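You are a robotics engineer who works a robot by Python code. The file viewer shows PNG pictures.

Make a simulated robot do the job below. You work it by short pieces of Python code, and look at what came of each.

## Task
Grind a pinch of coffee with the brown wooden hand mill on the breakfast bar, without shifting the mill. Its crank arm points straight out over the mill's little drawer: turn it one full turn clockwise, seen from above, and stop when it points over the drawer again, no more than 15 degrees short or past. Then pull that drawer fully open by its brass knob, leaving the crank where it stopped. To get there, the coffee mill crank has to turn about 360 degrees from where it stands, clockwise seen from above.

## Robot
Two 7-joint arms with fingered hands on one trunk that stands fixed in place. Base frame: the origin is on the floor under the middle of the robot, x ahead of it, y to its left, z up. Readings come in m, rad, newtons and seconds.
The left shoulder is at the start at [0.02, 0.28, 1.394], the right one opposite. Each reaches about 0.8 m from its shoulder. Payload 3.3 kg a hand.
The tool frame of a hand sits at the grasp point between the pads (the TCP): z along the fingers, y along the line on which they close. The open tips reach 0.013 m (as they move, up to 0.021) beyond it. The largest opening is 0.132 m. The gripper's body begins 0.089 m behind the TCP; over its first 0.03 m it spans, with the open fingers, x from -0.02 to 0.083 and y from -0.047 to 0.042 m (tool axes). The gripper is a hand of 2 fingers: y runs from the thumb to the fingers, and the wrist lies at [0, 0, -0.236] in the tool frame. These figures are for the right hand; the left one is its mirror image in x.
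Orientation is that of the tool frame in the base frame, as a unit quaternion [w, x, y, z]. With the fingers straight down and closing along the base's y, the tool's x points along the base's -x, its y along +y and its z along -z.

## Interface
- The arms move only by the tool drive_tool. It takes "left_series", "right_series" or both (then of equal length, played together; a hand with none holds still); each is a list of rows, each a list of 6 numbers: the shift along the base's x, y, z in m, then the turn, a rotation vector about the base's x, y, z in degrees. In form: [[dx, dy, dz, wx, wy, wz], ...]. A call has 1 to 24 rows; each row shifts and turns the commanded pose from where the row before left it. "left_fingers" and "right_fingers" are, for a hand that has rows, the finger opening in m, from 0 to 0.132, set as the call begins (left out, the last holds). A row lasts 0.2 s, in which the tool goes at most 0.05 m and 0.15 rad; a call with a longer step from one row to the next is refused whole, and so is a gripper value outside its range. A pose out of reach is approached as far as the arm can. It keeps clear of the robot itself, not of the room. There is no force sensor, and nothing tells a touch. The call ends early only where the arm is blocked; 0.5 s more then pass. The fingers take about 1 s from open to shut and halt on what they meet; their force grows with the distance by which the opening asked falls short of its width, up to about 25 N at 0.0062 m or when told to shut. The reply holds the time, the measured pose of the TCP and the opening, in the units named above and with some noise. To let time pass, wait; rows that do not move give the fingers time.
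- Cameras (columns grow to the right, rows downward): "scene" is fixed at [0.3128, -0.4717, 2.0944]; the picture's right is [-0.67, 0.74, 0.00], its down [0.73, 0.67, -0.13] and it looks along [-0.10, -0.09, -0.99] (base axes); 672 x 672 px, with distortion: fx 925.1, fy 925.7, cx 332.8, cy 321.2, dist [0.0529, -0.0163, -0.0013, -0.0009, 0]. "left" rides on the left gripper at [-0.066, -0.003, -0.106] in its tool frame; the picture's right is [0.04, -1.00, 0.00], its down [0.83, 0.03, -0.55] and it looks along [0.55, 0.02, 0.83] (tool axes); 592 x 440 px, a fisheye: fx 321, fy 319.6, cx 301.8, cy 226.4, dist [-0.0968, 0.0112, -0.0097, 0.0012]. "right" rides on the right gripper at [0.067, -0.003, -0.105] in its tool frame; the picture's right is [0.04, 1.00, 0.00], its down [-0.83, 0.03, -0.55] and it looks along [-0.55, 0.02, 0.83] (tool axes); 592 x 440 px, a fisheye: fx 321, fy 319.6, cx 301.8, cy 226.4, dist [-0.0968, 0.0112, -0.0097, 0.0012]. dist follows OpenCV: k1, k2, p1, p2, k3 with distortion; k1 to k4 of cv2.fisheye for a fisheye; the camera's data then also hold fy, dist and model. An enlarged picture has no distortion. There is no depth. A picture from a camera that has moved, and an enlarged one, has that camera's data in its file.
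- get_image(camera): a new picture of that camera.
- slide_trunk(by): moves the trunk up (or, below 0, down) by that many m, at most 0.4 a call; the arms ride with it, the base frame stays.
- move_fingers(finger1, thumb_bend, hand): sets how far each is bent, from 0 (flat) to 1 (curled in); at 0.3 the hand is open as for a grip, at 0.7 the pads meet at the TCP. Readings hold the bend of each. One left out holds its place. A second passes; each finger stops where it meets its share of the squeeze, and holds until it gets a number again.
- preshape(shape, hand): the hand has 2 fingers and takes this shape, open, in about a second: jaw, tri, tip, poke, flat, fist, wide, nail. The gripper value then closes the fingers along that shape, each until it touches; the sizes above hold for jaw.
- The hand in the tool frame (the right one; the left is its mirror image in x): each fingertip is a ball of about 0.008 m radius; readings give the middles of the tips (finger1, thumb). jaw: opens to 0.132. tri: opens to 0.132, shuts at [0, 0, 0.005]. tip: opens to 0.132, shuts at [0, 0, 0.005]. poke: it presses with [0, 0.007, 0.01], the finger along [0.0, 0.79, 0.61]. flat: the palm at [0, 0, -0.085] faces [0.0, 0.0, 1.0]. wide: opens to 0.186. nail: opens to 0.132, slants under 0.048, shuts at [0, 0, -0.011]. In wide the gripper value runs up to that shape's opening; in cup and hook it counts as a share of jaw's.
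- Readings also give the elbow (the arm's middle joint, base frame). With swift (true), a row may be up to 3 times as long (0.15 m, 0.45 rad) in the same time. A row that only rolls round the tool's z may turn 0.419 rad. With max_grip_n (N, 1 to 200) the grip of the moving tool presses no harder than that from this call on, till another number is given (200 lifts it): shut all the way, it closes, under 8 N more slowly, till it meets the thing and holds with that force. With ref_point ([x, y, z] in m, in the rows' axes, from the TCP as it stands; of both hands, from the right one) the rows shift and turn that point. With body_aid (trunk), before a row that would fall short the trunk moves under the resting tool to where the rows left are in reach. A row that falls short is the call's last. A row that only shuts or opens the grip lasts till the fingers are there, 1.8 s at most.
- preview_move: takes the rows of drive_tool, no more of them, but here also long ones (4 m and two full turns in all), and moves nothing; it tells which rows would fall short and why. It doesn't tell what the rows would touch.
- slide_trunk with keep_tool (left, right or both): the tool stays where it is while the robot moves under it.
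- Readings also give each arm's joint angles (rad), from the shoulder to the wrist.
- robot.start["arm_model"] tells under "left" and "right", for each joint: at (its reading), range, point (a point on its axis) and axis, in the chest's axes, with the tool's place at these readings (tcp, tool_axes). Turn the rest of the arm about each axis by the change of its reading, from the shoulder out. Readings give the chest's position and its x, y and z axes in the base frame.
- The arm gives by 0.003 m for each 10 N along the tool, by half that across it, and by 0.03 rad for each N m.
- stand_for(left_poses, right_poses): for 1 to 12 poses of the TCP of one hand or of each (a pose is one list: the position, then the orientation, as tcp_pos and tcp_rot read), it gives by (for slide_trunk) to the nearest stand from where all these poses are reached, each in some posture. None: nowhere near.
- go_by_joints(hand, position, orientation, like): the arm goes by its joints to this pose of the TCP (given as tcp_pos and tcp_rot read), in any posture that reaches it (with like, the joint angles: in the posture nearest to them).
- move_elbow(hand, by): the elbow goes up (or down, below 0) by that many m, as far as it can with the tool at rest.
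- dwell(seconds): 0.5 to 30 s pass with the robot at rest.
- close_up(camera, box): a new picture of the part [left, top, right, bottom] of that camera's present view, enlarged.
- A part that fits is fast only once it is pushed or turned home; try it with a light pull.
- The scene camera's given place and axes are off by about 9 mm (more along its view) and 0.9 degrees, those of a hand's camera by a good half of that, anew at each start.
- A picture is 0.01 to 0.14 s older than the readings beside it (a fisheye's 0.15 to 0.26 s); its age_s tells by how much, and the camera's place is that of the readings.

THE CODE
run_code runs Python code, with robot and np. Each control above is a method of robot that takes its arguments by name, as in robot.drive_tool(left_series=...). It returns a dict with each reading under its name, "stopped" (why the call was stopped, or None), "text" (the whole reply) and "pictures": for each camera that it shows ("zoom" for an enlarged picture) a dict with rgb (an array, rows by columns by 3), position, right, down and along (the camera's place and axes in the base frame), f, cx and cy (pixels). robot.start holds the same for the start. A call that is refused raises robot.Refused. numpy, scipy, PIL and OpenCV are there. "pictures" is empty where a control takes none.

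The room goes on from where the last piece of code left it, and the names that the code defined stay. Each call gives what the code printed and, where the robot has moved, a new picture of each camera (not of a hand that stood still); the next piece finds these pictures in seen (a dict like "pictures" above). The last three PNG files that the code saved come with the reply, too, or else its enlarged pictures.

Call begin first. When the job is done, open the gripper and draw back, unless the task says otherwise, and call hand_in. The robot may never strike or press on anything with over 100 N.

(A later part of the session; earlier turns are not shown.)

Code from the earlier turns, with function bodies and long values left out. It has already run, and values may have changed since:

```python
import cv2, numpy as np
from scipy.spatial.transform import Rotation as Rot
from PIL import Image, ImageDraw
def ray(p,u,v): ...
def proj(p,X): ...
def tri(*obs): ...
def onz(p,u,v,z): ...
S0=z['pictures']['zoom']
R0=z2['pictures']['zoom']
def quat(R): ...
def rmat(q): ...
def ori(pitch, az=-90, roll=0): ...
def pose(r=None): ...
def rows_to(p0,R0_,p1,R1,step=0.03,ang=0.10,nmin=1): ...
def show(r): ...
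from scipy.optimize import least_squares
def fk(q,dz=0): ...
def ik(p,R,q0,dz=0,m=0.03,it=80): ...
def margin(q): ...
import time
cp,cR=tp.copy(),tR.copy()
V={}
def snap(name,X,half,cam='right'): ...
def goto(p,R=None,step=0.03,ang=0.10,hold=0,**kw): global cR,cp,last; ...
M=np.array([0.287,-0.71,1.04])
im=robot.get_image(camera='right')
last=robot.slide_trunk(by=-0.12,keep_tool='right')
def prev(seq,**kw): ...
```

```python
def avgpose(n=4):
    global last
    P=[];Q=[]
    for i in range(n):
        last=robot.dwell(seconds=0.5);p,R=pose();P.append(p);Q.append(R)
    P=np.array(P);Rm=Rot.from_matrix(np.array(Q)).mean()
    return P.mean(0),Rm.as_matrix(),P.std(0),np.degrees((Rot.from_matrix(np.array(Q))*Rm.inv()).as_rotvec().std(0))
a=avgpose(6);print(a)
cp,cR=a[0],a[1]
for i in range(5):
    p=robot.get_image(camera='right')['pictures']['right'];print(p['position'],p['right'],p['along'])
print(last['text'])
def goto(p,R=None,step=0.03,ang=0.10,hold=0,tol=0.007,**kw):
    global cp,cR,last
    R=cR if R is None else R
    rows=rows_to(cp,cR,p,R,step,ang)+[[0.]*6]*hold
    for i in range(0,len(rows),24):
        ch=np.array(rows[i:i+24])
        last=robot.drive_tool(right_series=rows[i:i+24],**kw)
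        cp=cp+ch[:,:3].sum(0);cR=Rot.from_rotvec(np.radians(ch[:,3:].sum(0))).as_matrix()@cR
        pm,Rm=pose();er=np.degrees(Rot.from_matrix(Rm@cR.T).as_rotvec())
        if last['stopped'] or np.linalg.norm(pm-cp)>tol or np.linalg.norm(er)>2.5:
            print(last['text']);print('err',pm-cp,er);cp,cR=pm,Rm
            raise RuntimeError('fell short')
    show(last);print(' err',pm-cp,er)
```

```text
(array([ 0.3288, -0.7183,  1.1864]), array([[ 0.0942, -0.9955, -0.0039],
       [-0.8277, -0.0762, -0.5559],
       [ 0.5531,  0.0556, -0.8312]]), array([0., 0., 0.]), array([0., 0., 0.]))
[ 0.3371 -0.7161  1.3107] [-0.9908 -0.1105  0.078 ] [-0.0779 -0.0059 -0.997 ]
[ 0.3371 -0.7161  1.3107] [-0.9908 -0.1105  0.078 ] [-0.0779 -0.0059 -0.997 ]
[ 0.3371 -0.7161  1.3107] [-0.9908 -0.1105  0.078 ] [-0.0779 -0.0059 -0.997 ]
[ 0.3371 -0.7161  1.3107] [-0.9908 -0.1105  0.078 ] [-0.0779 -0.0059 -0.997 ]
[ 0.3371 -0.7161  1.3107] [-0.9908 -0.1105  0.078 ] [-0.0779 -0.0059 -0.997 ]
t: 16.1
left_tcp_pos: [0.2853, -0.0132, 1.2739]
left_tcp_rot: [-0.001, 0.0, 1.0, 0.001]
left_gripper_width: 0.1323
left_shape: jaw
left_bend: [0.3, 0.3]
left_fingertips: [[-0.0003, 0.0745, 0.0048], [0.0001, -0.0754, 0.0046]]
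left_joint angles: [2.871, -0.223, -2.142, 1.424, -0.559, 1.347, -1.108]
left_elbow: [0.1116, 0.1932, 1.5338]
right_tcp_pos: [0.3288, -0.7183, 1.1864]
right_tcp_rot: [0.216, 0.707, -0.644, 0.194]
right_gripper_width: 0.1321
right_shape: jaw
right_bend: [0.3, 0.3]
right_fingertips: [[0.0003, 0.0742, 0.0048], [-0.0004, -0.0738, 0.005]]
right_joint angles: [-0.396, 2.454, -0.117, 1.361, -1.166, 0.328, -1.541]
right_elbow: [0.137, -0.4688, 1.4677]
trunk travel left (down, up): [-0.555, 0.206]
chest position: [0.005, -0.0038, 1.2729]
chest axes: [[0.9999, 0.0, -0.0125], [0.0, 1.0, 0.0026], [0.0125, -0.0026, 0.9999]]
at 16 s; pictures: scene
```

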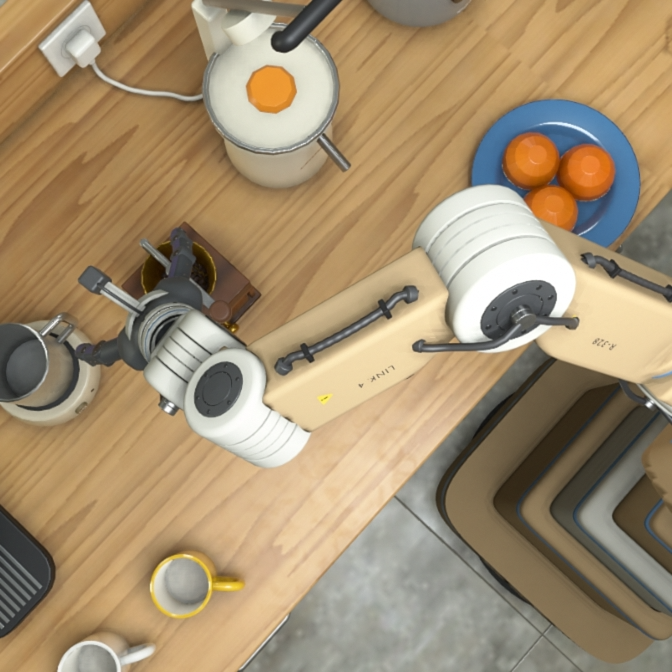

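```python
OBS={
'a':dict(hub=(320,247),tail=(343,98),BL=(160,188),BR=(421,241),FL=(110,465),FR=(359,514),bFL=(97,516),bFR=(311,556),brass=(207,545)),
'b':dict(hub=(321,215),tail=(332,132),BL=(173,264),FL=(122,477),FR=(378,527),bFL=(122,561)),
'c':dict(hub=(344,234),tail=(397,157),BR=(467,347),FL=(127,441),FR=(364,555),bFL=(133,529),brass=(222,576)),
'd':dict(hub=(344,228),tail=(349,53),BL=(155,73),BR=(444,107),FL=(124,369),FR=(416,397),brass=(244,393),bFL=(116,353)),
'R0':dict(hub=(281,496),tail=(244,493),brass=(454,493),FR=(383,436),FL=(425,544),BR=(281,432),bFR=(444,439),bFL=(473,537)),
}
V['R0']={'z':R0}
for k in ['hub','tail','BL','BR','FL','FR','bFL','bFR','brass']:
    ob=[(V[v]['z'],*OBS[v][k]) for v in OBS if k in OBS[v]]
    print(k,tri(*ob))
def corr(p,m):
    # mount correction m: translation & rotvec in camera axes
    Rm=np.c_[p['right'],p['down'],p['along']];q=dict(p)
    q['position']=np.array(p['position'])+Rm@m[:3];Rn=Rm@Rot.from_rotvec(m[3:6]).as_matrix()
    q['right'],q['down'],q['along']=Rn.T;return q
def model(x):
    cx,cy,yaw,h,zt,hb,zb,zh,rt,ztl,yb,zbr=x
    u=np.array([np.cos(yaw),np.sin(yaw),0]);w=np.array([-np.sin(yaw),np.cos(yaw),0]);c=np.array([cx,cy,0]);Z=np.array([0,0,1.])
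    return dict(hub=c+zh*Z,tail=c-rt*w+ztl*Z,BL=c+h*u-h*w+zt*Z,BR=c-h*u-h*w+zt*Z,FL=c+h*u+h*w+zt*Z,FR=c-h*u+h*w+zt*Z,bFL=c+hb*u+hb*w+zb*Z,bFR=c-hb*u+hb*w+zb*Z,brass=c+yb*w+zbr*Z)
def fit(OBS,sp=0.0004,sr=0.0012):
    names=list(OBS)
    def res(x):
        mm=model(x[:12]);m=x[12:18];out=[m[:3]/0.003,m[3:]/0.006]
        for i,v in enumerate(names):
            e=x[18+6*i:24+6*i];p=corr(V[v]['z'],m+e);out+=[e[:3]/sp,e[3:]/sr]
            for k,uv in OBS[v].items(): out.append((proj(p,mm[k])-uv)/(1.2 if k!='brass' else 3))
        return np.concatenate(out)
    x0=np.r_[0.288,-0.73,0,0.054,1.006,0.059,0.908,1.09,0.05,1.078,0.07,0.936,np.zeros(6+6*len(names))]
    so=least_squares(res,x0,x_scale=0.001);sd=np.sqrt(np.diag(np.linalg.inv(so.jac.T@so.jac)))
    print('cost',2*so.cost,len(so.fun)-len(x0));print('mill',so.x[:12]);print('sd  ',sd[:12]);print('mount',so.x[12:18],sd[12:18])
    return so.x
X=fit(OBS)
```

```text
hub (array([ 0.2815, -0.7299,  1.0928]), array([0.0014, 0.0022, 0.003 , 0.0007, 0.0053]))
tail (array([ 0.2819, -0.7807,  1.0776]), array([0.0016, 0.0024, 0.0033, 0.0009, 0.0053]))
BL (array([ 0.3345, -0.784 ,  1.0059]), array([0.0012, 0.0014, 0.0006]))
BR (array([ 0.2281, -0.784 ,  1.009 ]), array([0.0028, 0.005 , 0.0015, 0.0064]))
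FL (array([ 0.3344, -0.6751,  1.0071]), array([0.0017, 0.002 , 0.003 , 0.0005, 0.0066]))
FR (array([ 0.2266, -0.6753,  1.0118]), array([0.0029, 0.0028, 0.003 , 0.0007, 0.007 ]))
bFL (array([ 0.3384, -0.6692,  0.9122]), array([0.002 , 0.0023, 0.0039, 0.0007, 0.0086]))
bFR (array([ 0.2229, -0.671 ,  0.9155]), array([0.0066, 0.0066]))
brass (array([ 0.2801, -0.6607,  0.9419]), array([0.0037, 0.0045, 0.0011, 0.008 ]))
cost 90.66021314100317 64
mill [ 0.2816 -0.7341  0.0127  0.0542  1.0038  0.0595  0.9093  1.0886  0.0503  1.0742  0.0684  0.9356]
sd   [0.001  0.0009 0.0034 0.0002 0.0017 0.0003 0.002  0.0017 0.0005 0.0017 0.0009 0.0039]
mount [ 0.0021 -0.0026  0.0044  0.007  -0.0132  0.0014] [0.0012 0.001  0.0019 0.0021 0.0017 0.003 ]
at 16 s; pictures: none, as the robot has not moved
```

```python
def ikbest(p,R,q0,dz):
    q,ok=ik(p,R,q0,dz,m=0.0)
    if not ok: return q,-1
    for k in range(25):
        t,Rt,pts,axs=fk(q,dz);J=np.r_[np.cross(axs,t-pts).T,0.3*axs.T]
        n=np.linalg.svd(J)[2][-1]
        best=max([q+n*d for d in (-0.1,-0.03,0,0.03,0.1)],key=lambda a:margin(a).min())
        if np.allclose(best,q):break
        q2,ok=ik(p,R,best,dz,m=0.0)
        if not ok:break
        q=q2
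    return q,margin(q).min()
C=np.array([0.2816,-0.734,1.108])
qA=np.array([2.38,0.33,1.94,1.7,0.48,0.22,-1.07]);qB=np.array([-0.03,2.18,-0.39,1.63,-0.98,0.07,-1.79])
t0=time.time()
for dz in (-0.05,-0.12,-0.2):
  for pitch in (65,55,45):
    for az in (-65,-80):
        out=[]
        for q0 in (qA,qB):
            ms=[ikbest(C+0.076*np.array([np.cos(t),np.sin(t),0]),ori(pitch,az),q0,dz) for t in np.radians([120,30,-60,-150])]
            out.append(np.array([m[1] for m in ms]).round(2))
        print(dz,pitch,az,out,ms[2][0][3].round(2))
print(time.time()-t0)
```

```text
-0.05 65 -65 [array([0.54, 0.66, 0.64, 0.73]), array([0.48, 0.5 , 0.52, 0.56])] 1.03
-0.05 65 -80 [array([0.58, 0.64, 0.65, 0.75]), array([0.44, 0.41, 0.35, 0.53])] 1.0
-0.05 55 -65 [array([0.39, 0.58, 0.71, 0.75]), array([0.39, 0.52, 0.65, 0.57])] 1.29
-0.05 55 -80 [array([0.44, 0.53, 0.74, 0.77]), array([0.42, 0.4 , 0.49, 0.54])] 1.21
-0.05 45 -65 [array([0.27, 0.5 , 0.76, 0.64]), array([0.27, 0.53, 0.71, 0.55])] 1.5
-0.05 45 -80 [array([0.32, 0.43, 0.71, 0.66]), array([0.34, 0.36, 0.53, 0.56])] 1.37
-0.12 65 -65 [array([0.56, 0.66, 0.67, 0.62]), array([0.37, 0.39, 0.47, 0.44])] 0.91
-0.12 65 -80 [array([0.56, 0.63, 0.68, 0.69]), array([0.33, 0.32, 0.39, 0.42])] 0.79
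-0.12 55 -65 [array([0.38, 0.57, 0.74, 0.66]), array([0.37, 0.41, 0.53, 0.45])] 1.27
-0.12 55 -80 [array([0.42, 0.52, 0.77, 0.77]), array([0.31, 0.32, 0.44, 0.42])] 1.16
-0.12 45 -65 [array([0.24, 0.5 , 0.78, 0.61]), array([0.24, 0.43, 0.58, 0.47])] 1.51
-0.12 45 -80 [array([0.3 , 0.43, 0.7 , 0.63]), array([0.27, 0.28, 0.46, 0.43])] 1.39
-0.2 65 -65 [array([0.52, 0.61, 0.58, 0.49]), array([0.24, 0.27, 0.32, 0.32])] 0.61
-0.2 65 -80 [array([0.48, 0.62, 0.64, 0.56]), array([0.2 , 0.19, 0.23, 0.29])] 0.47
-0.2 55 -65 [array([0.44, 0.53, 0.66, 0.55]), array([0.24, 0.3 , 0.4 , 0.34])] 1.14
-0.2 55 -80 [array([0.39, 0.5 , 0.73, 0.65]), array([0.19, 0.21, 0.32, 0.3 ])] 1.01
-0.2 45 -65 [array([0.29, 0.47, 0.74, 0.6 ]), array([0.25, 0.32, 0.45, 0.35])] 1.43
-0.2 45 -80 [array([0.32, 0.42, 0.69, 0.62]), array([0.17, 0.2 , 0.35, 0.3 ])] 1.31
1.3368010520935059
at 16 s; pictures: none, as the robot has not moved
```

```python
names=list(OBS)
CAM={v:corr(V[v]['z'],X[12:18]+X[18+6*i:24+6*i]) for i,v in enumerate(names)}
def crop(v,box,k=4,grid=20):
    im=Image.fromarray(V[v]['z']['rgb']).crop(box).resize(((box[2]-box[0])*k,(box[3]-box[1])*k),Image.BICUBIC);d=ImageDraw.Draw(im)
    for x in range((box[0]//grid+1)*grid,box[2],grid):
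        d.line([((x-box[0]+.5)*k,0),((x-box[0]+.5)*k,8)],fill=(255,255,0));d.text(((x-box[0])*k-8,8),str(x),fill=(255,255,0))
    for y in range((box[1]//grid+1)*grid,box[3],grid):
        d.line([(0,(y-box[1]+.5)*k),(8,(y-box[1]+.5)*k)],fill=(255,255,0));d.text((9,(y-box[1])*k-5),str(y),fill=(255,255,0))
    return im
def circ(c,r,n=40): return [np.array(c)+r*np.array([np.cos(t),np.sin(t),0]) for t in np.linspace(0,2*np.pi,n)]
print(tri((CAM['a'],287,477),(CAM['b'],305,366),(CAM['c'],235,369),(CAM['d'],343,551)))
boxes={'a':(210,410,360,560),'b':(228,315,378,465),'c':(162,315,312,465),'d':(265,442,415,592)}
def overlay(kc,r,zs,fn):
    W=Image.new('RGB',(1200,1200))
    for i,v in enumerate(boxes):
        b=boxes[v];im=crop(v,b);d=ImageDraw.Draw(im)
        for zz,rr_,col in zs:
            pts=[tuple((proj(CAM[v],P)-b[:2]+.5)*4) for P in circ([kc[0],kc[1],zz],rr_)]
            d.line(pts,fill=col)
        W.paste(im,(600*(i%2),600*(i//2)))
    W.save(fn)
overlay([0.2806,-0.659],0.0125,[(1.116,0.0125,(0,255,0)),(1.102,0.0125,(0,255,255)),(1.084,0.006,(255,0,0))],'ov.png')
```

```text
(array([ 0.2814, -0.6587,  1.1201]), array([0.0004, 0.0004, 0.0001, 0.0001]))
at 16 s; pictures: ov.png
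```

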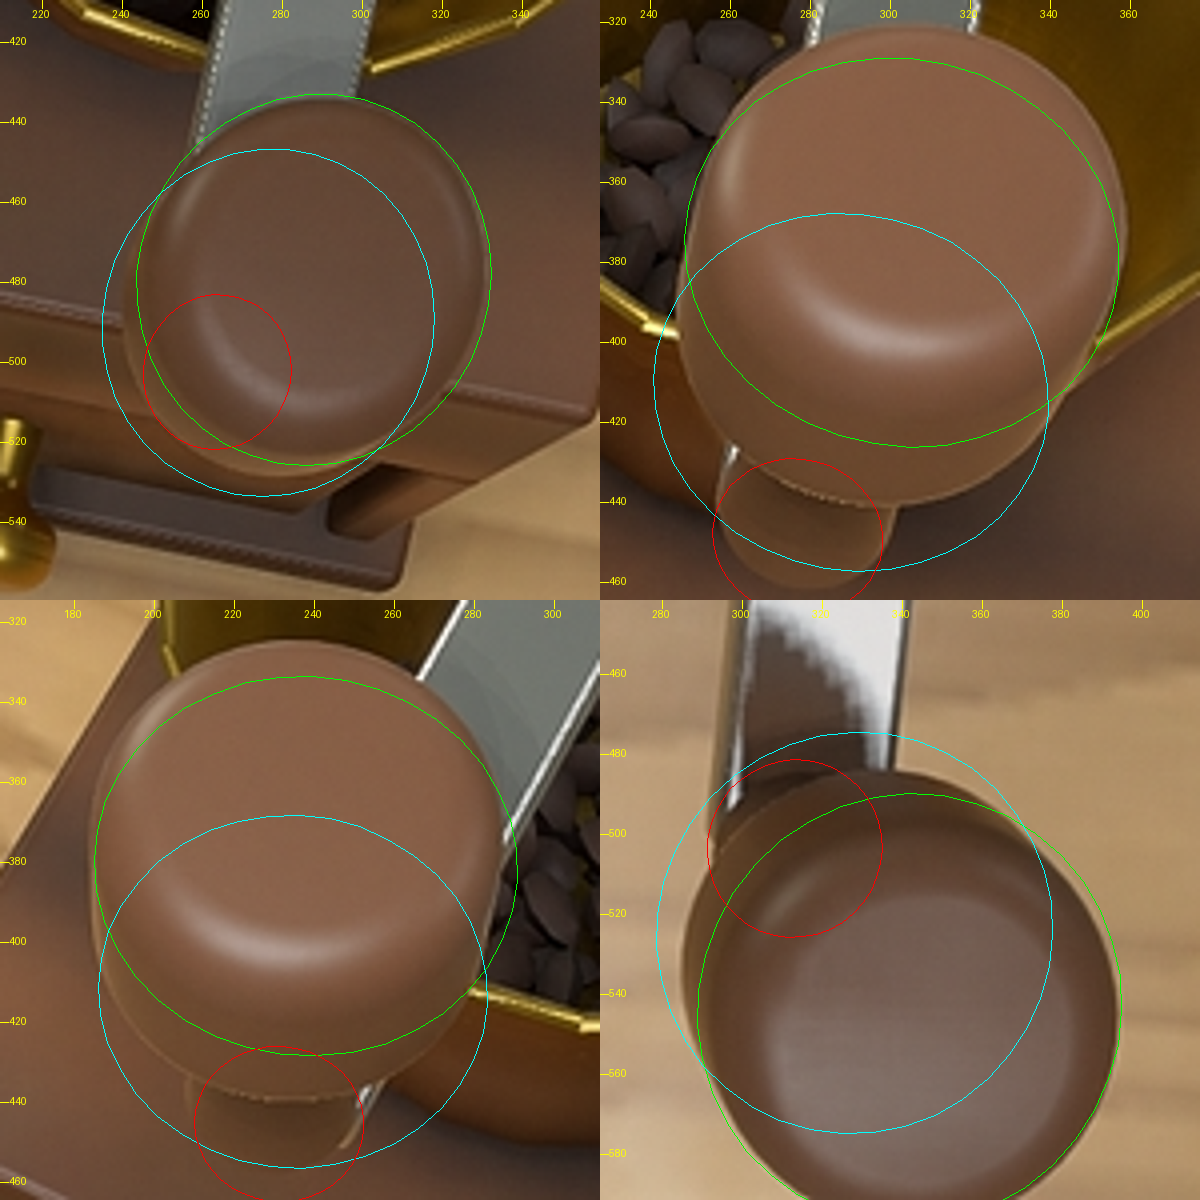

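```python
last=robot.slide_trunk(by=0.07,keep_tool='right');show(last)
cp,cR=pose()
RG=ori(60,-68)
K0=np.array([0.2808,-0.659,1.1145])
tp=K0+[0,0,0.07]
prev([(tp,RG)])
goto(tp,RG,hold=3,right_fingers=0.045)
print(last['right_fingertips'],last['right_bend'])
snap('e',M,105)
robot.close_up(camera='scene',box=[110,200,330,420]);
```

```text
t 17.9 stopped None pos [0.3289, -0.7188, 1.1863] rot [0.216, 0.708, -0.645, 0.192] w 0.1321 
 q [-0.497, 2.349, -0.08, 1.459, -1.096, 0.171, -1.419] elbow [0.1444, -0.4885, 1.5107] chest [0.0045, -0.0033, 1.3429]
3 every row is in reach
t 19.8 stopped None pos [0.279, -0.6581, 1.1859] rot [0.145, 0.802, -0.538, 0.214] w 0.0404 
 q [0.106, 2.248, -0.351, 1.99, -1.082, -0.005, -1.566] elbow [0.0265, -0.5152, 1.52] chest [0.0033, -0.0035, 1.3442]
 err [-0.0018  0.0009  0.0014] [-0.022   0.1344  0.2552]
[[0.0007, 0.0197, 0.0032], [0.0008, -0.0297, 0.0042]] [0.63, 0.56]
e pos [ 0.2815 -0.6617  1.3114] f 728.4 263.4 512.9
at 20 s; pictures: scene, right, left, 069_zoom.png, 070_zoom.png
```

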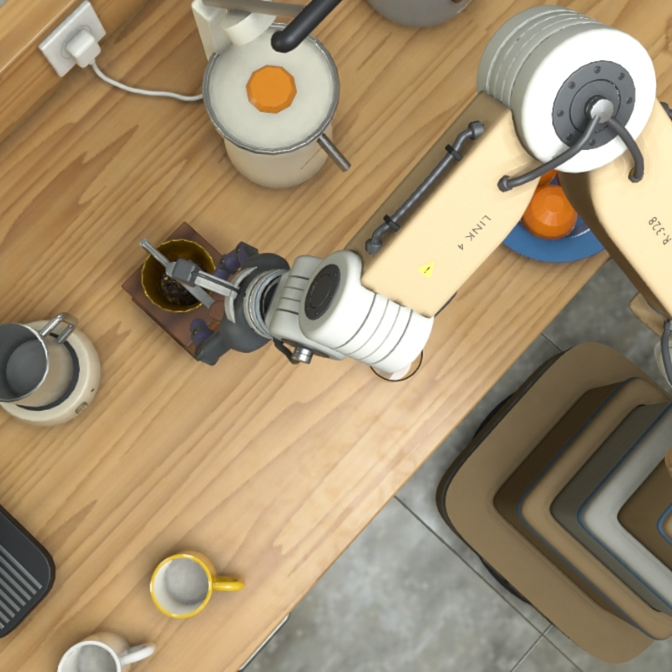

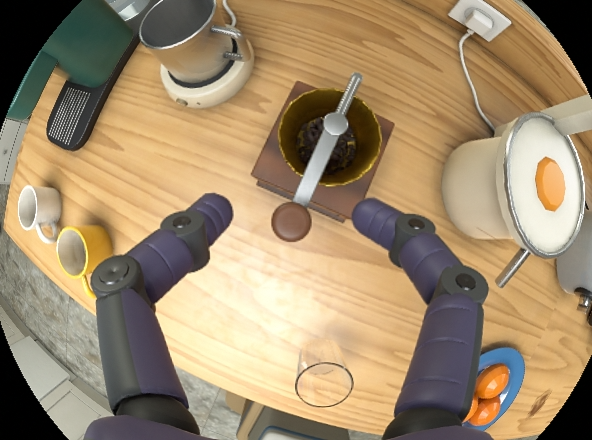

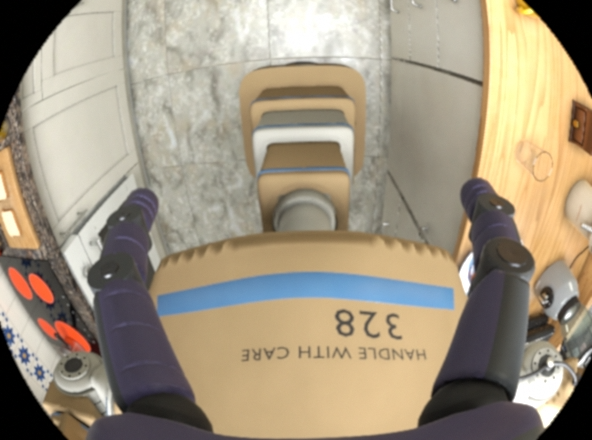

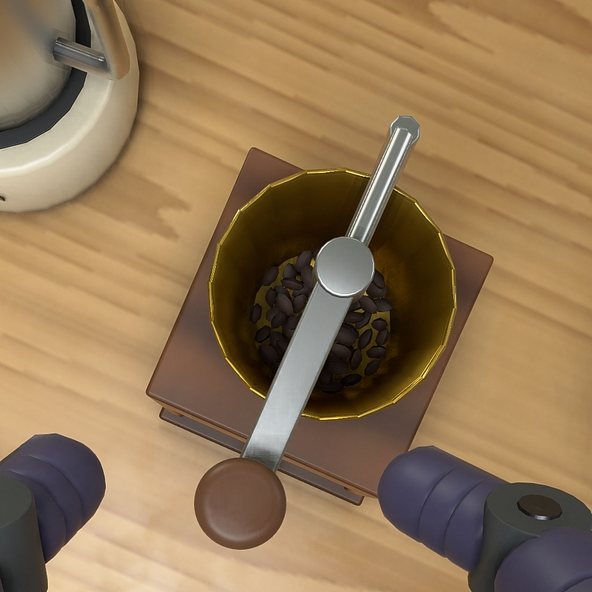

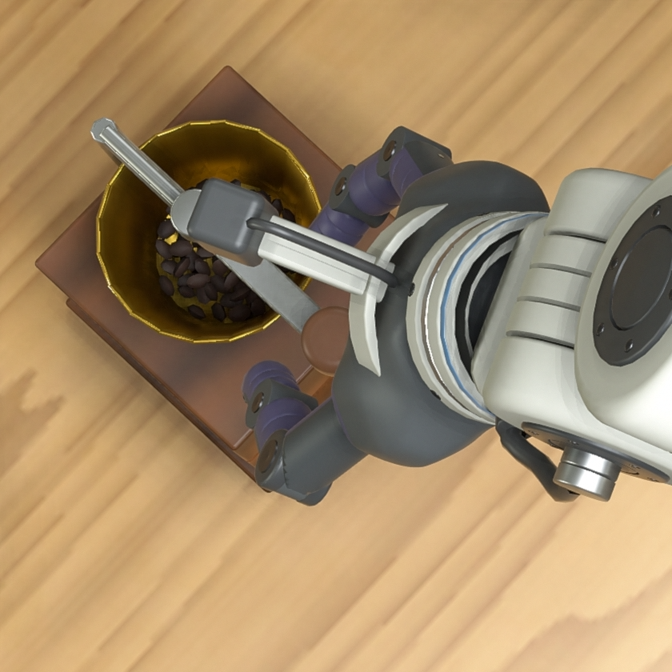

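```python
last=robot.dwell(seconds=1.0);show(last);print(last['right_fingertips'],last['right_bend'])
OBS['e']=dict(hub=(345,266),tail=(404,130),BL=(251,147),BR=(494,258),FL=(146,394),bFL=(159,417),bFR=(361,504))
X=fit(OBS)
names=list(OBS)
CAM={v:corr(V[v]['z'],X[12:18]+X[18+6*i:24+6*i]) for i,v in enumerate(names)}
print('knob',tri((CAM['a'],287,477),(CAM['b'],305,366),(CAM['c'],235,369),(CAM['d'],343,551),(CAM['e'],240,504)))
pm,Rm=pose()
zt=snap('tips',pm+Rm@[0,0,0.004],110)
def sph(p,c,r,n=60):
    d=np.array(c)-p['position'];d/=np.linalg.norm(d);a=np.cross(d,[0.3,0.5,0.8]);a/=np.linalg.norm(a);b=np.cross(d,a)
    return [tuple(proj(p,c+r*(np.cos(t)*a+np.sin(t)*b))) for t in np.linspace(0,2*np.pi,n)]
im=Image.fromarray(zt['rgb']).resize((1184,1184),Image.BICUBIC);d=ImageDraw.Draw(im)
for ft in last['right_fingertips']:
    for p,col in ((zt,(255,0,0)),(corr(zt,X[12:18]),(0,255,0))):
        d.line([(2*u+1,2*v+1) for u,v in sph(p,pm+Rm@np.array(ft),0.008)],fill=col)
im.save('ov.png')
```

```text
t 20.8 stopped None pos [0.279, -0.6581, 1.1859] rot [0.146, 0.802, -0.539, 0.214] w 0.0444 
 q [0.106, 2.248, -0.353, 1.99, -1.082, -0.005, -1.566] elbow [0.0265, -0.5152, 1.52] chest [0.0033, -0.0035, 1.3442]
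[[0.0006, 0.0307, 0.0053], [0.0005, -0.0309, 0.0046]] [0.56, 0.57]
cost 118.14940296532548 78
mill [ 0.2804 -0.7329  0.0105  0.0541  1.0061  0.0594  0.912   1.091   0.0503  1.0764  0.0684  0.9383]
sd   [0.0009 0.0008 0.0033 0.0002 0.0015 0.0003 0.0018 0.0016 0.0004 0.0016 0.0009 0.0038]
mount [ 0.0032 -0.0021  0.0023  0.0063 -0.0132  0.0024] [0.001  0.0009 0.0018 0.0019 0.0015 0.003 ]
knob (array([ 0.2802, -0.6576,  1.1225]), array([0.0005, 0.0003, 0.0001, 0.0001, 0.0004]))
tips pos [ 0.2814 -0.6617  1.3113] f 759.1 310.4 339.1
at 21 s; pictures: scene, right, ov.png
```

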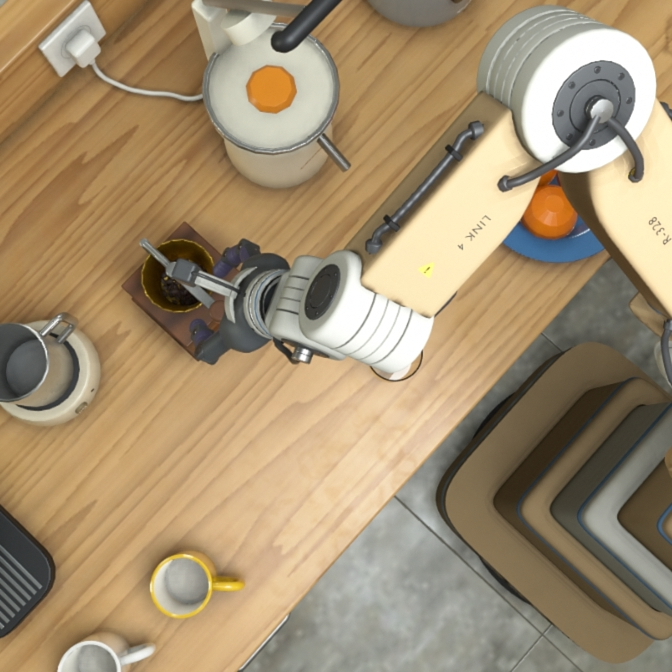

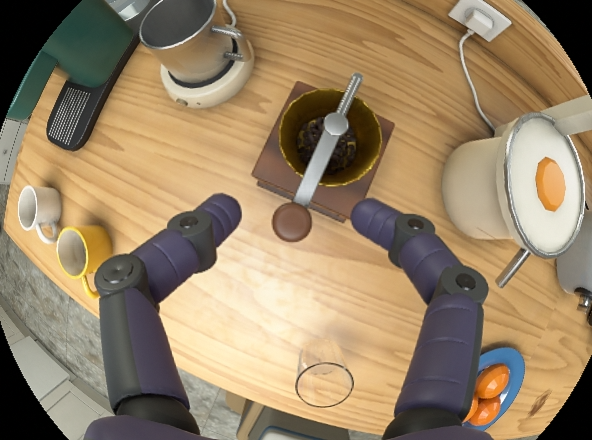

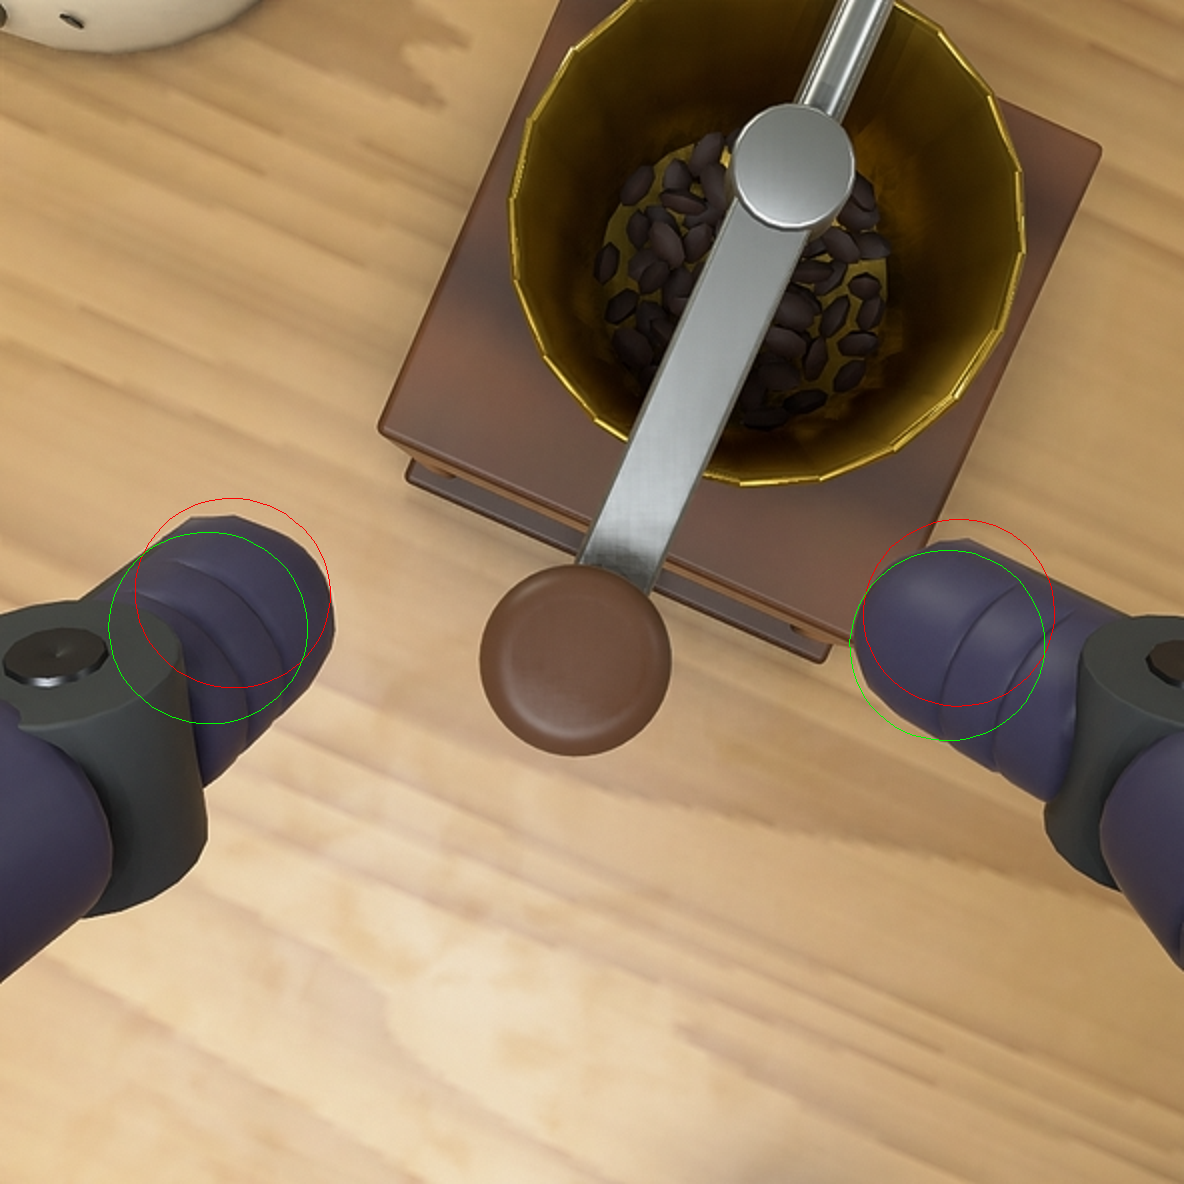

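```python
C=np.array([0.2805,-0.7328,1.117]);RAD=0.0752;TH0=np.radians(90.4)
def knob(deg): 
    t=TH0-np.radians(deg);return C+RAD*np.array([np.cos(t),np.sin(t),0])
OFF=-RG@np.array([0,0,0.005])
up=np.array([0,0,0.04])
goto(knob(0)+OFF+up,RG,hold=1)
reh=[]
for a0 in range(0,360,30):
    pts=[knob(a)+OFF+up for a in np.linspace(a0,a0+30,11)]
    rows=[list(map(float,np.r_[pts[i+1]-pts[i],0,0,0])) for i in range(10)]
    last=robot.drive_tool(right_series=rows);cp=pts[-1]
    pm,Rm=pose();er=np.degrees(Rot.from_matrix(Rm@cR.T).as_rotvec())
    reh.append((a0+30,pm-cp,er))
    print(a0+30,((pm-cp)*1000).round(1),er.round(2),last['right_joint angles'],last['chest position'],last['t'])
    if last['stopped'] or np.linalg.norm(pm-cp)>0.006: print(last['text']);break
```

```text
t 21.6 stopped None pos [0.2772, -0.6545, 1.162] rot [0.146, 0.802, -0.539, 0.214] w 0.0444 
 q [0.087, 2.206, -0.375, 2.026, -1.063, -0.079, -1.534] elbow [0.0353, -0.5222, 1.5085] chest [0.0034, -0.0037, 1.3442]
 err [-0.0018  0.0008  0.0007] [-0.0891  0.1796  0.1387]
30 [-0.3 -0.7  0.4] [-0.09  0.18  0.14] [-0.136, 2.203, -0.204, 1.848, -1.04, -0.028, -1.562] [0.0037, -0.0036, 1.3442] 23.9
60 [ 0.4 -0.1 -1.1] [-0.09  0.18  0.14] [-0.288, 2.206, -0.14, 1.648, -0.981, 0.04, -1.653] [0.0046, -0.0039, 1.3443] 26.4
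90 [-0.4  0.3 -1. ] [-0.09  0.18  0.14] [-0.386, 2.197, -0.136, 1.45, -0.915, 0.122, -1.766] [0.0047, -0.0041, 1.3443] 28.8
120 [-0.2  1.  -0.4] [-0.24  0.15  0.13] [-0.412, 2.169, -0.182, 1.304, -0.859, 0.192, -1.874] [0.0046, -0.0042, 1.3443] 31.8
150 [ 1.  -1.1 -0.2] [-0.02  0.13  0.26] [-0.328, 2.122, -0.284, 1.246, -0.833, 0.22, -1.972] [0.0043, -0.0043, 1.3443] 34.1
180 [-1.2  1.2 -0.9] [-0.18  0.1   0.25] [-0.105, 2.093, -0.471, 1.321, -0.831, 0.182, -2.037] [0.0036, -0.0044, 1.3444] 36.5
210 [-1.5  1.4 -0. ] [-0.18  0.1   0.25] [0.171, 2.128, -0.693, 1.492, -0.84, 0.12, -2.046] [0.0032, -0.0043, 1.342] 38.8
240 [-1.5  2.3 -0.4] [-0.24  0.15  0.13] [0.335, 2.208, -0.838, 1.709, -0.826, 0.052, -1.979] [0.0031, -0.0041, 1.342] 41.1
270 [-1.   1.7  1.3] [-0.24  0.15  0.13] [0.396, 2.272, -0.857, 1.901, -0.848, -0.01, -1.878] [0.0031, -0.0039, 1.342] 43.4
300 [-1.5  0.3  0.2] [-0.24  0.15  0.13] [0.372, 2.295, -0.77, 2.046, -0.906, -0.061, -1.737] [0.0033, -0.0038, 1.342] 45.7
330 [-1.1  1.7 -0.4] [-0.09  0.18  0.14] [0.243, 2.269, -0.586, 2.094, -0.977, -0.08, -1.588] [0.0037, -0.0034, 1.3426] 48.0
360 [-1.4  0.6  0.5] [-0.06  0.03  0.18] [0.058, 2.244, -0.387, 2.026, -1.014, -0.058, -1.52] [0.004, -0.0034, 1.3427] 50.3
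at 50 s; pictures: scene, right
```

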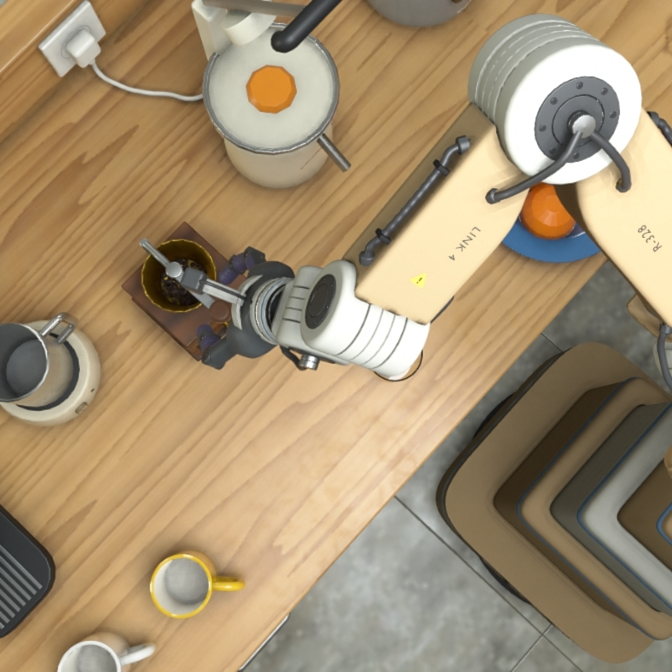

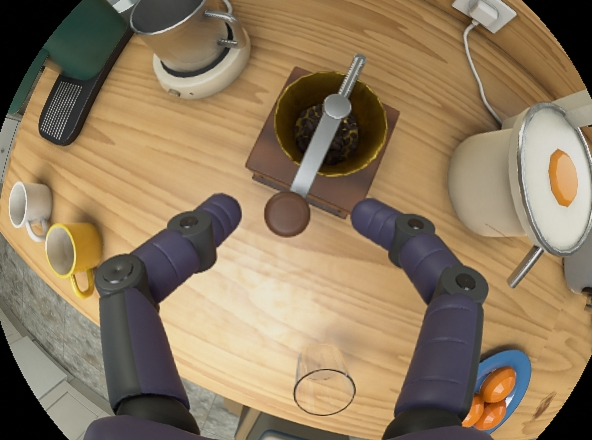

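```python
BIAS=np.array([-0.0008,0.0008,0.0])
goto(knob(0)+OFF-BIAS,RG,step=0.008,hold=2)
pm,Rm=pose()
print('mid tips',pm+Rm@np.mean(last['right_fingertips'],0),'knob',knob(0))
snap('g0',M+[0,0.01,0.02],130)
zt=snap('tips',pm+Rm@[0,0,0.004],100)
pc=corr(zt,X[12:18])
im=Image.fromarray(zt['rgb']).resize((1184,1184),Image.BICUBIC);d=ImageDraw.Draw(im)
for ft in last['right_fingertips']:
    d.line([(2*u+1,2*v+1) for u,v in sph(pc,pm+Rm@np.array(ft),0.008)],fill=(0,255,0))
for zz in (1.1215,1.1125):
    d.line([tuple(2*proj(pc,P)+1) for P in circ([*knob(0)[:2],zz],0.0123)],fill=(0,255,255))
im.save('ov.png')
Image.fromarray(V['g0']['z']['rgb']).save('g0.png')
Image.fromarray(robot.close_up(camera='scene',box=[110,200,280,370])['pictures']['zoom']['rgb']).save('sc.png')
```

```text
t 52.0 stopped None pos [0.2788, -0.6546, 1.1222] rot [0.145, 0.802, -0.539, 0.215] w 0.0444 
 q [-0.012, 2.161, -0.405, 2.028, -0.976, -0.173, -1.506] elbow [0.0481, -0.5289, 1.4936] chest [0.004, -0.0035, 1.3426]
 err [-0.001   0.0015  0.0009] [-0.0593  0.026   0.1799]
mid tips [ 0.28   -0.6573  1.1182] knob [ 0.28   -0.6576  1.117 ]
g0 pos [ 0.2805 -0.6586  1.2465] f 507.6 263.7 512.0
tips pos [ 0.2805 -0.6586  1.2465] f 854.4 321.2 342.6
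at 52 s; pictures: scene, right, ov.png, g0.png, sc.png
```

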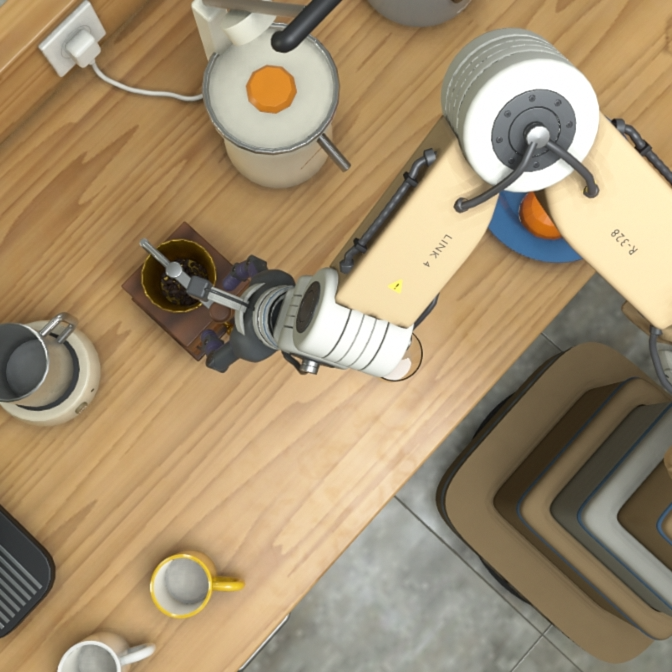

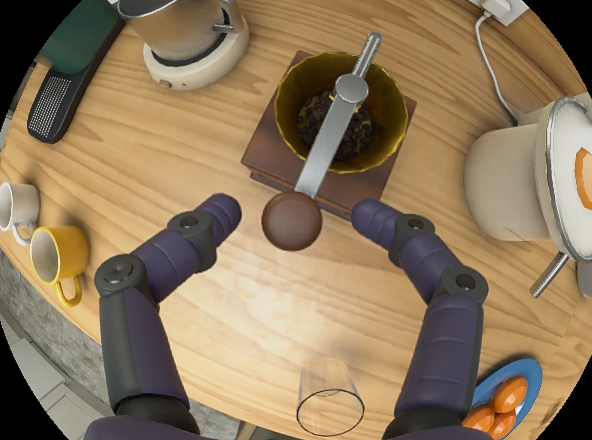

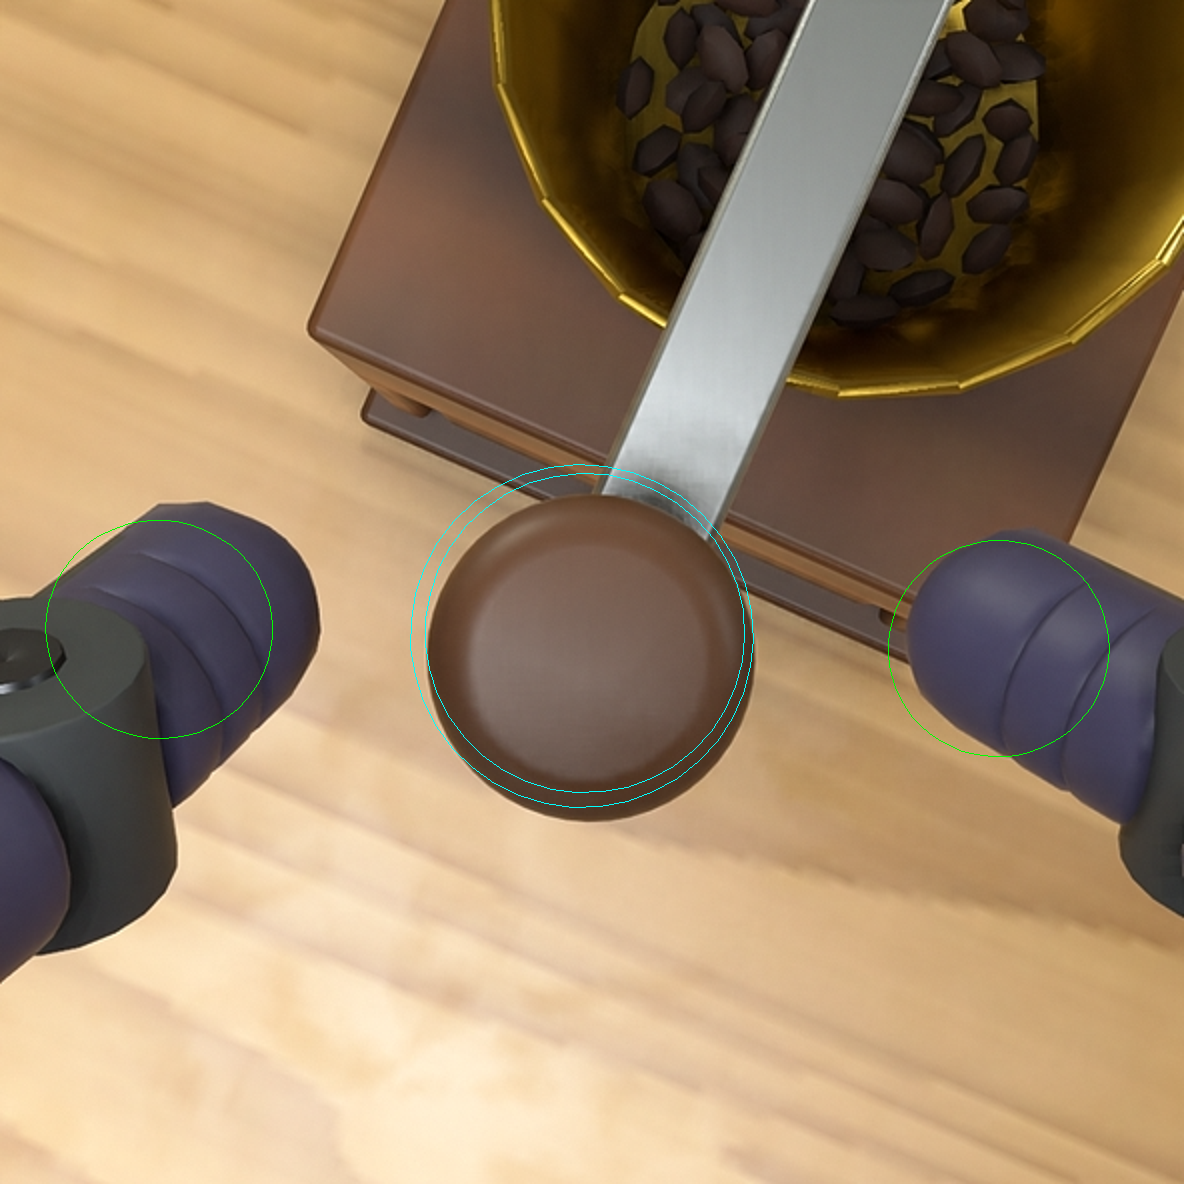

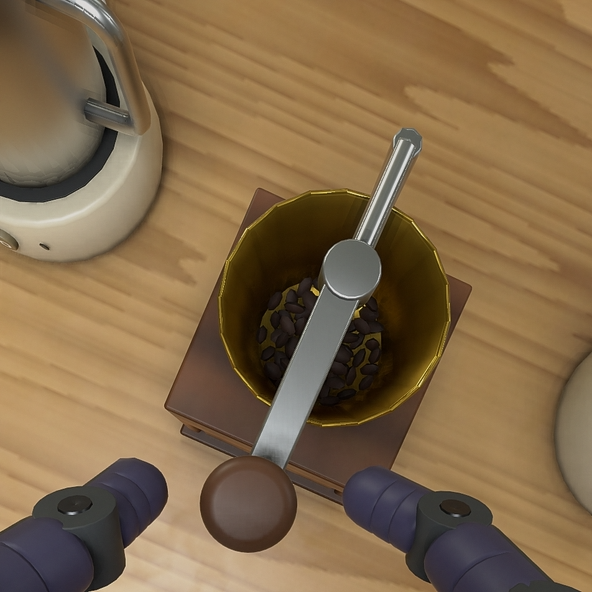

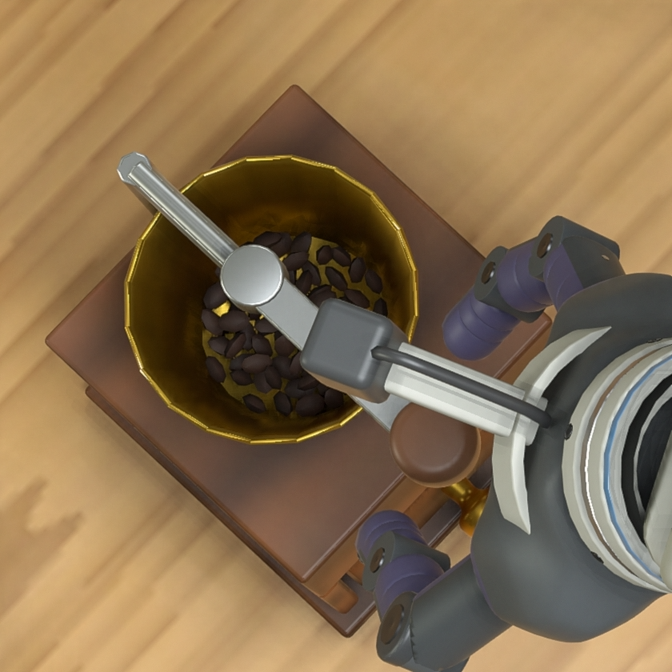

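```python
OBS['g0']=dict(hub=(352,268),tail=(408,140),BL=(258,187),BR=(472,287),FL=(164,407),bFL=(180,432))
X=fit(OBS,sp=0.0006)
names=list(OBS)
CAM={v:corr(V[v]['z'],X[12:18]+X[18+6*i:24+6*i]) for i,v in enumerate(names)}
print('knob',tri((CAM['a'],287,477),(CAM['b'],305,366),(CAM['c'],235,369),(CAM['d'],343,551),(CAM['e'],240,504),(CAM['g0'],248,504)))
print({v:(X[18+6*i:21+6*i]*1000).round(1) for i,v in enumerate(names)})
# fingertip depth from their separation in the picture
pc=corr(zt,X[12:18])
print(onz(pc,319/2,620/2,1.118),onz(pc,908/2,630/2,1.118),np.linalg.norm(onz(pc,319/2,620/2,1.118)-onz(pc,908/2,630/2,1.118)))
dv=onz(pc,591/2,658/2,1.118)-onz(pc,613/2,627/2,1.118);print(dv)
```

```text
cost 118.41927191662764 90
mill [ 0.2798 -0.7327  0.0093  0.0542  1.007   0.0596  0.9129  1.0921  0.0505  1.0774  0.0685  0.9393]
sd   [0.001  0.001  0.0036 0.0002 0.0018 0.0003 0.0021 0.0017 0.0004 0.0018 0.0009 0.0039]
mount [ 0.0035 -0.0021  0.0006  0.0058 -0.0129  0.0025] [0.0011 0.001  0.0019 0.0019 0.0015 0.0033]
knob (array([ 0.2797, -0.6574,  1.1237]), array([0.0004, 0.0002, 0.0002, 0.    , 0.0002, 0.0003]))
{'a': array([ 0.7,  1.5, -0. ]), 'b': array([-1. ,  0.4,  0.7]), 'c': array([-0.3, -0.3, -0.2]), 'd': array([0.6, 0.3, 0.2]), 'R0': array([-0.1, -0.2,  0. ]), 'e': array([ 0.7, -0.8, -0.2]), 'g0': array([-0.4, -1.1, -0.4])}
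[ 0.2982 -0.6507  1.118 ] [ 0.2576 -0.6679  1.118 ] 0.04403600876560867
[0.0006 0.0028 0.    ]
at 52 s; pictures: none, as the robot has not moved
```

```python
goto(cp+[0.0006,0.0026,0],hold=1)
print(last['right_fingertips'])
last=robot.drive_tool(right_series=[[0.]*6]*6,right_fingers=0.031);show(last);print(last['right_fingertips'])
last=robot.dwell(seconds=0.7);print(last['right_fingertips'],last['right_gripper_width'])
pm,Rm=pose()
zt=snap('tips',pm+Rm@[0,0,0.004],70)
```

```text
t 52.7 stopped None pos [0.2799, -0.6528, 1.1229] rot [0.145, 0.802, -0.538, 0.216] w 0.0444 
 q [-0.021, 2.162, -0.393, 2.037, -0.981, -0.175, -1.494] elbow [0.0533, -0.5269, 1.497] chest [0.004, -0.0035, 1.3427]
 err [-0.0005  0.0007  0.0016] [-0.1457 -0.0492  0.2883]
[[0.0006, 0.0307, 0.0053], [0.0005, -0.0309, 0.0046]]
t 54.5 stopped None pos [0.2797, -0.6528, 1.1228] rot [0.146, 0.802, -0.538, 0.215] w 0.0311 
 q [-0.021, 2.162, -0.393, 2.037, -0.981, -0.175, -1.494] elbow [0.0533, -0.5269, 1.497] chest [0.0039, -0.0035, 1.3426]
[[0.0007, 0.0239, 0.005], [-0.0005, -0.0233, 0.0047]]
[[0.0007, 0.0239, 0.005], [-0.0005, -0.0233, 0.0047]] 0.0311
tips pos [ 0.2819 -0.6563  1.2464] f 1287.0 317.0 359.3
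at 55 s; pictures: scene, right, 101_zoom.png
```

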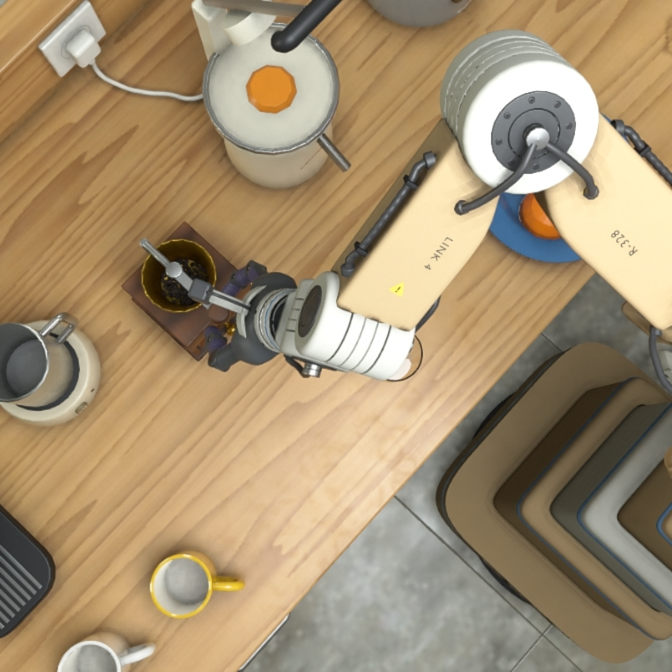

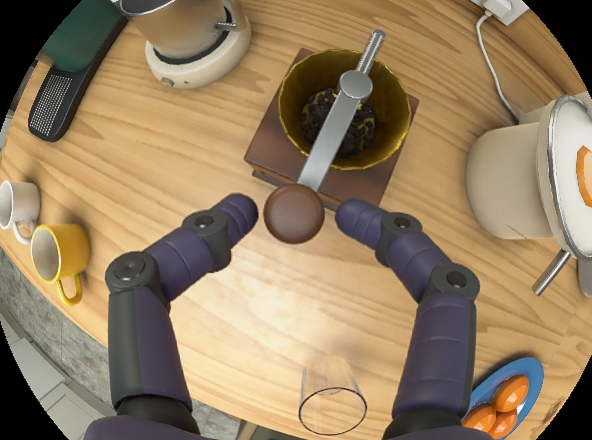

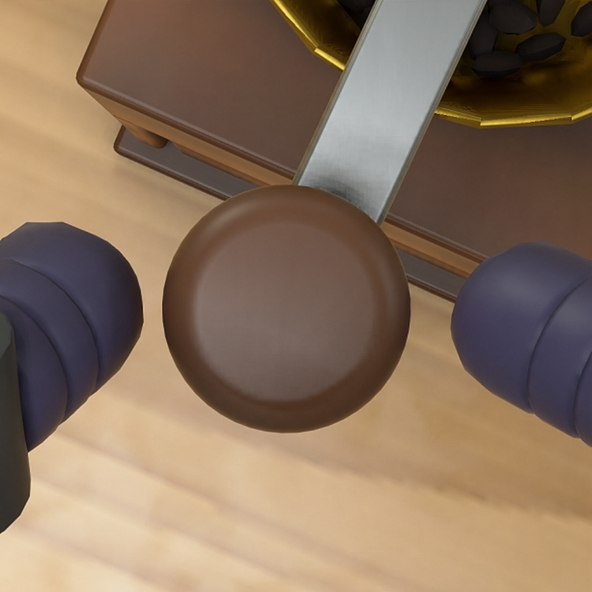

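```python
goto(cp+[0.0011,-0.0003,-0.0005],hold=1)
last=robot.drive_tool(right_series=[[0.]*6]*5,right_fingers=0.0,max_grip_n=12);show(last);print(last['right_fingertips'])
last=robot.dwell(seconds=0.7);print(last['right_fingertips'],last['right_gripper_width'],last['right_tcp_pos'])
pm,Rm=pose()
zt=snap('tips',pm+Rm@[0,0,0.004],70)
snap('g1',M+[0,0.01,0.02],130)
def scene(): return robot.close_up(camera='scene',box=[110,200,280,370])['pictures']['zoom']
def cmp(fn='cmp.png'):
    z_=scene();a=z_['rgb'].copy()
    e=cv2.Canny(cv2.GaussianBlur(S0['rgb'],(3,3),0),40,100)>0
    b=a.copy();b[e]=(0,255,0)
    Image.fromarray(np.concatenate([a,b],1)).save(fn);return z_
Image.fromarray(np.concatenate([zt['rgb'],V['g1']['z']['rgb']],1)).save('h.png')
cmp();
```

```text
t 55.7 stopped None pos [0.2801, -0.6534, 1.1212] rot [0.146, 0.802, -0.538, 0.215] w 0.0311 
 q [-0.024, 2.159, -0.391, 2.032, -0.981, -0.176, -1.496] elbow [0.0513, -0.5277, 1.4923] chest [0.0039, -0.0035, 1.3426]
 err [-0.0014  0.0004  0.0004] [-0.1756  0.1045  0.2471]
t 57.9 stopped None pos [0.2805, -0.6535, 1.1212] rot [0.145, 0.802, -0.538, 0.215] w 0.0185 
 q [-0.026, 2.161, -0.389, 2.033, -0.981, -0.176, -1.496] elbow [0.0513, -0.5277, 1.4923] chest [0.0042, -0.0039, 1.3426]
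[[0.0, 0.0184, 0.0055], [-0.0001, -0.0174, 0.005]]
[[0.0, 0.0184, 0.0055], [-0.0001, -0.0174, 0.005]] 0.0185 [0.2805, -0.6535, 1.1212]
tips pos [ 0.2837 -0.6567  1.2455] f 1287.0 312.6 359.3
g1 pos [ 0.2837 -0.6567  1.2455] f 503.4 246.6 516.6
at 59 s; pictures: scene, right, h.png, cmp.png
```

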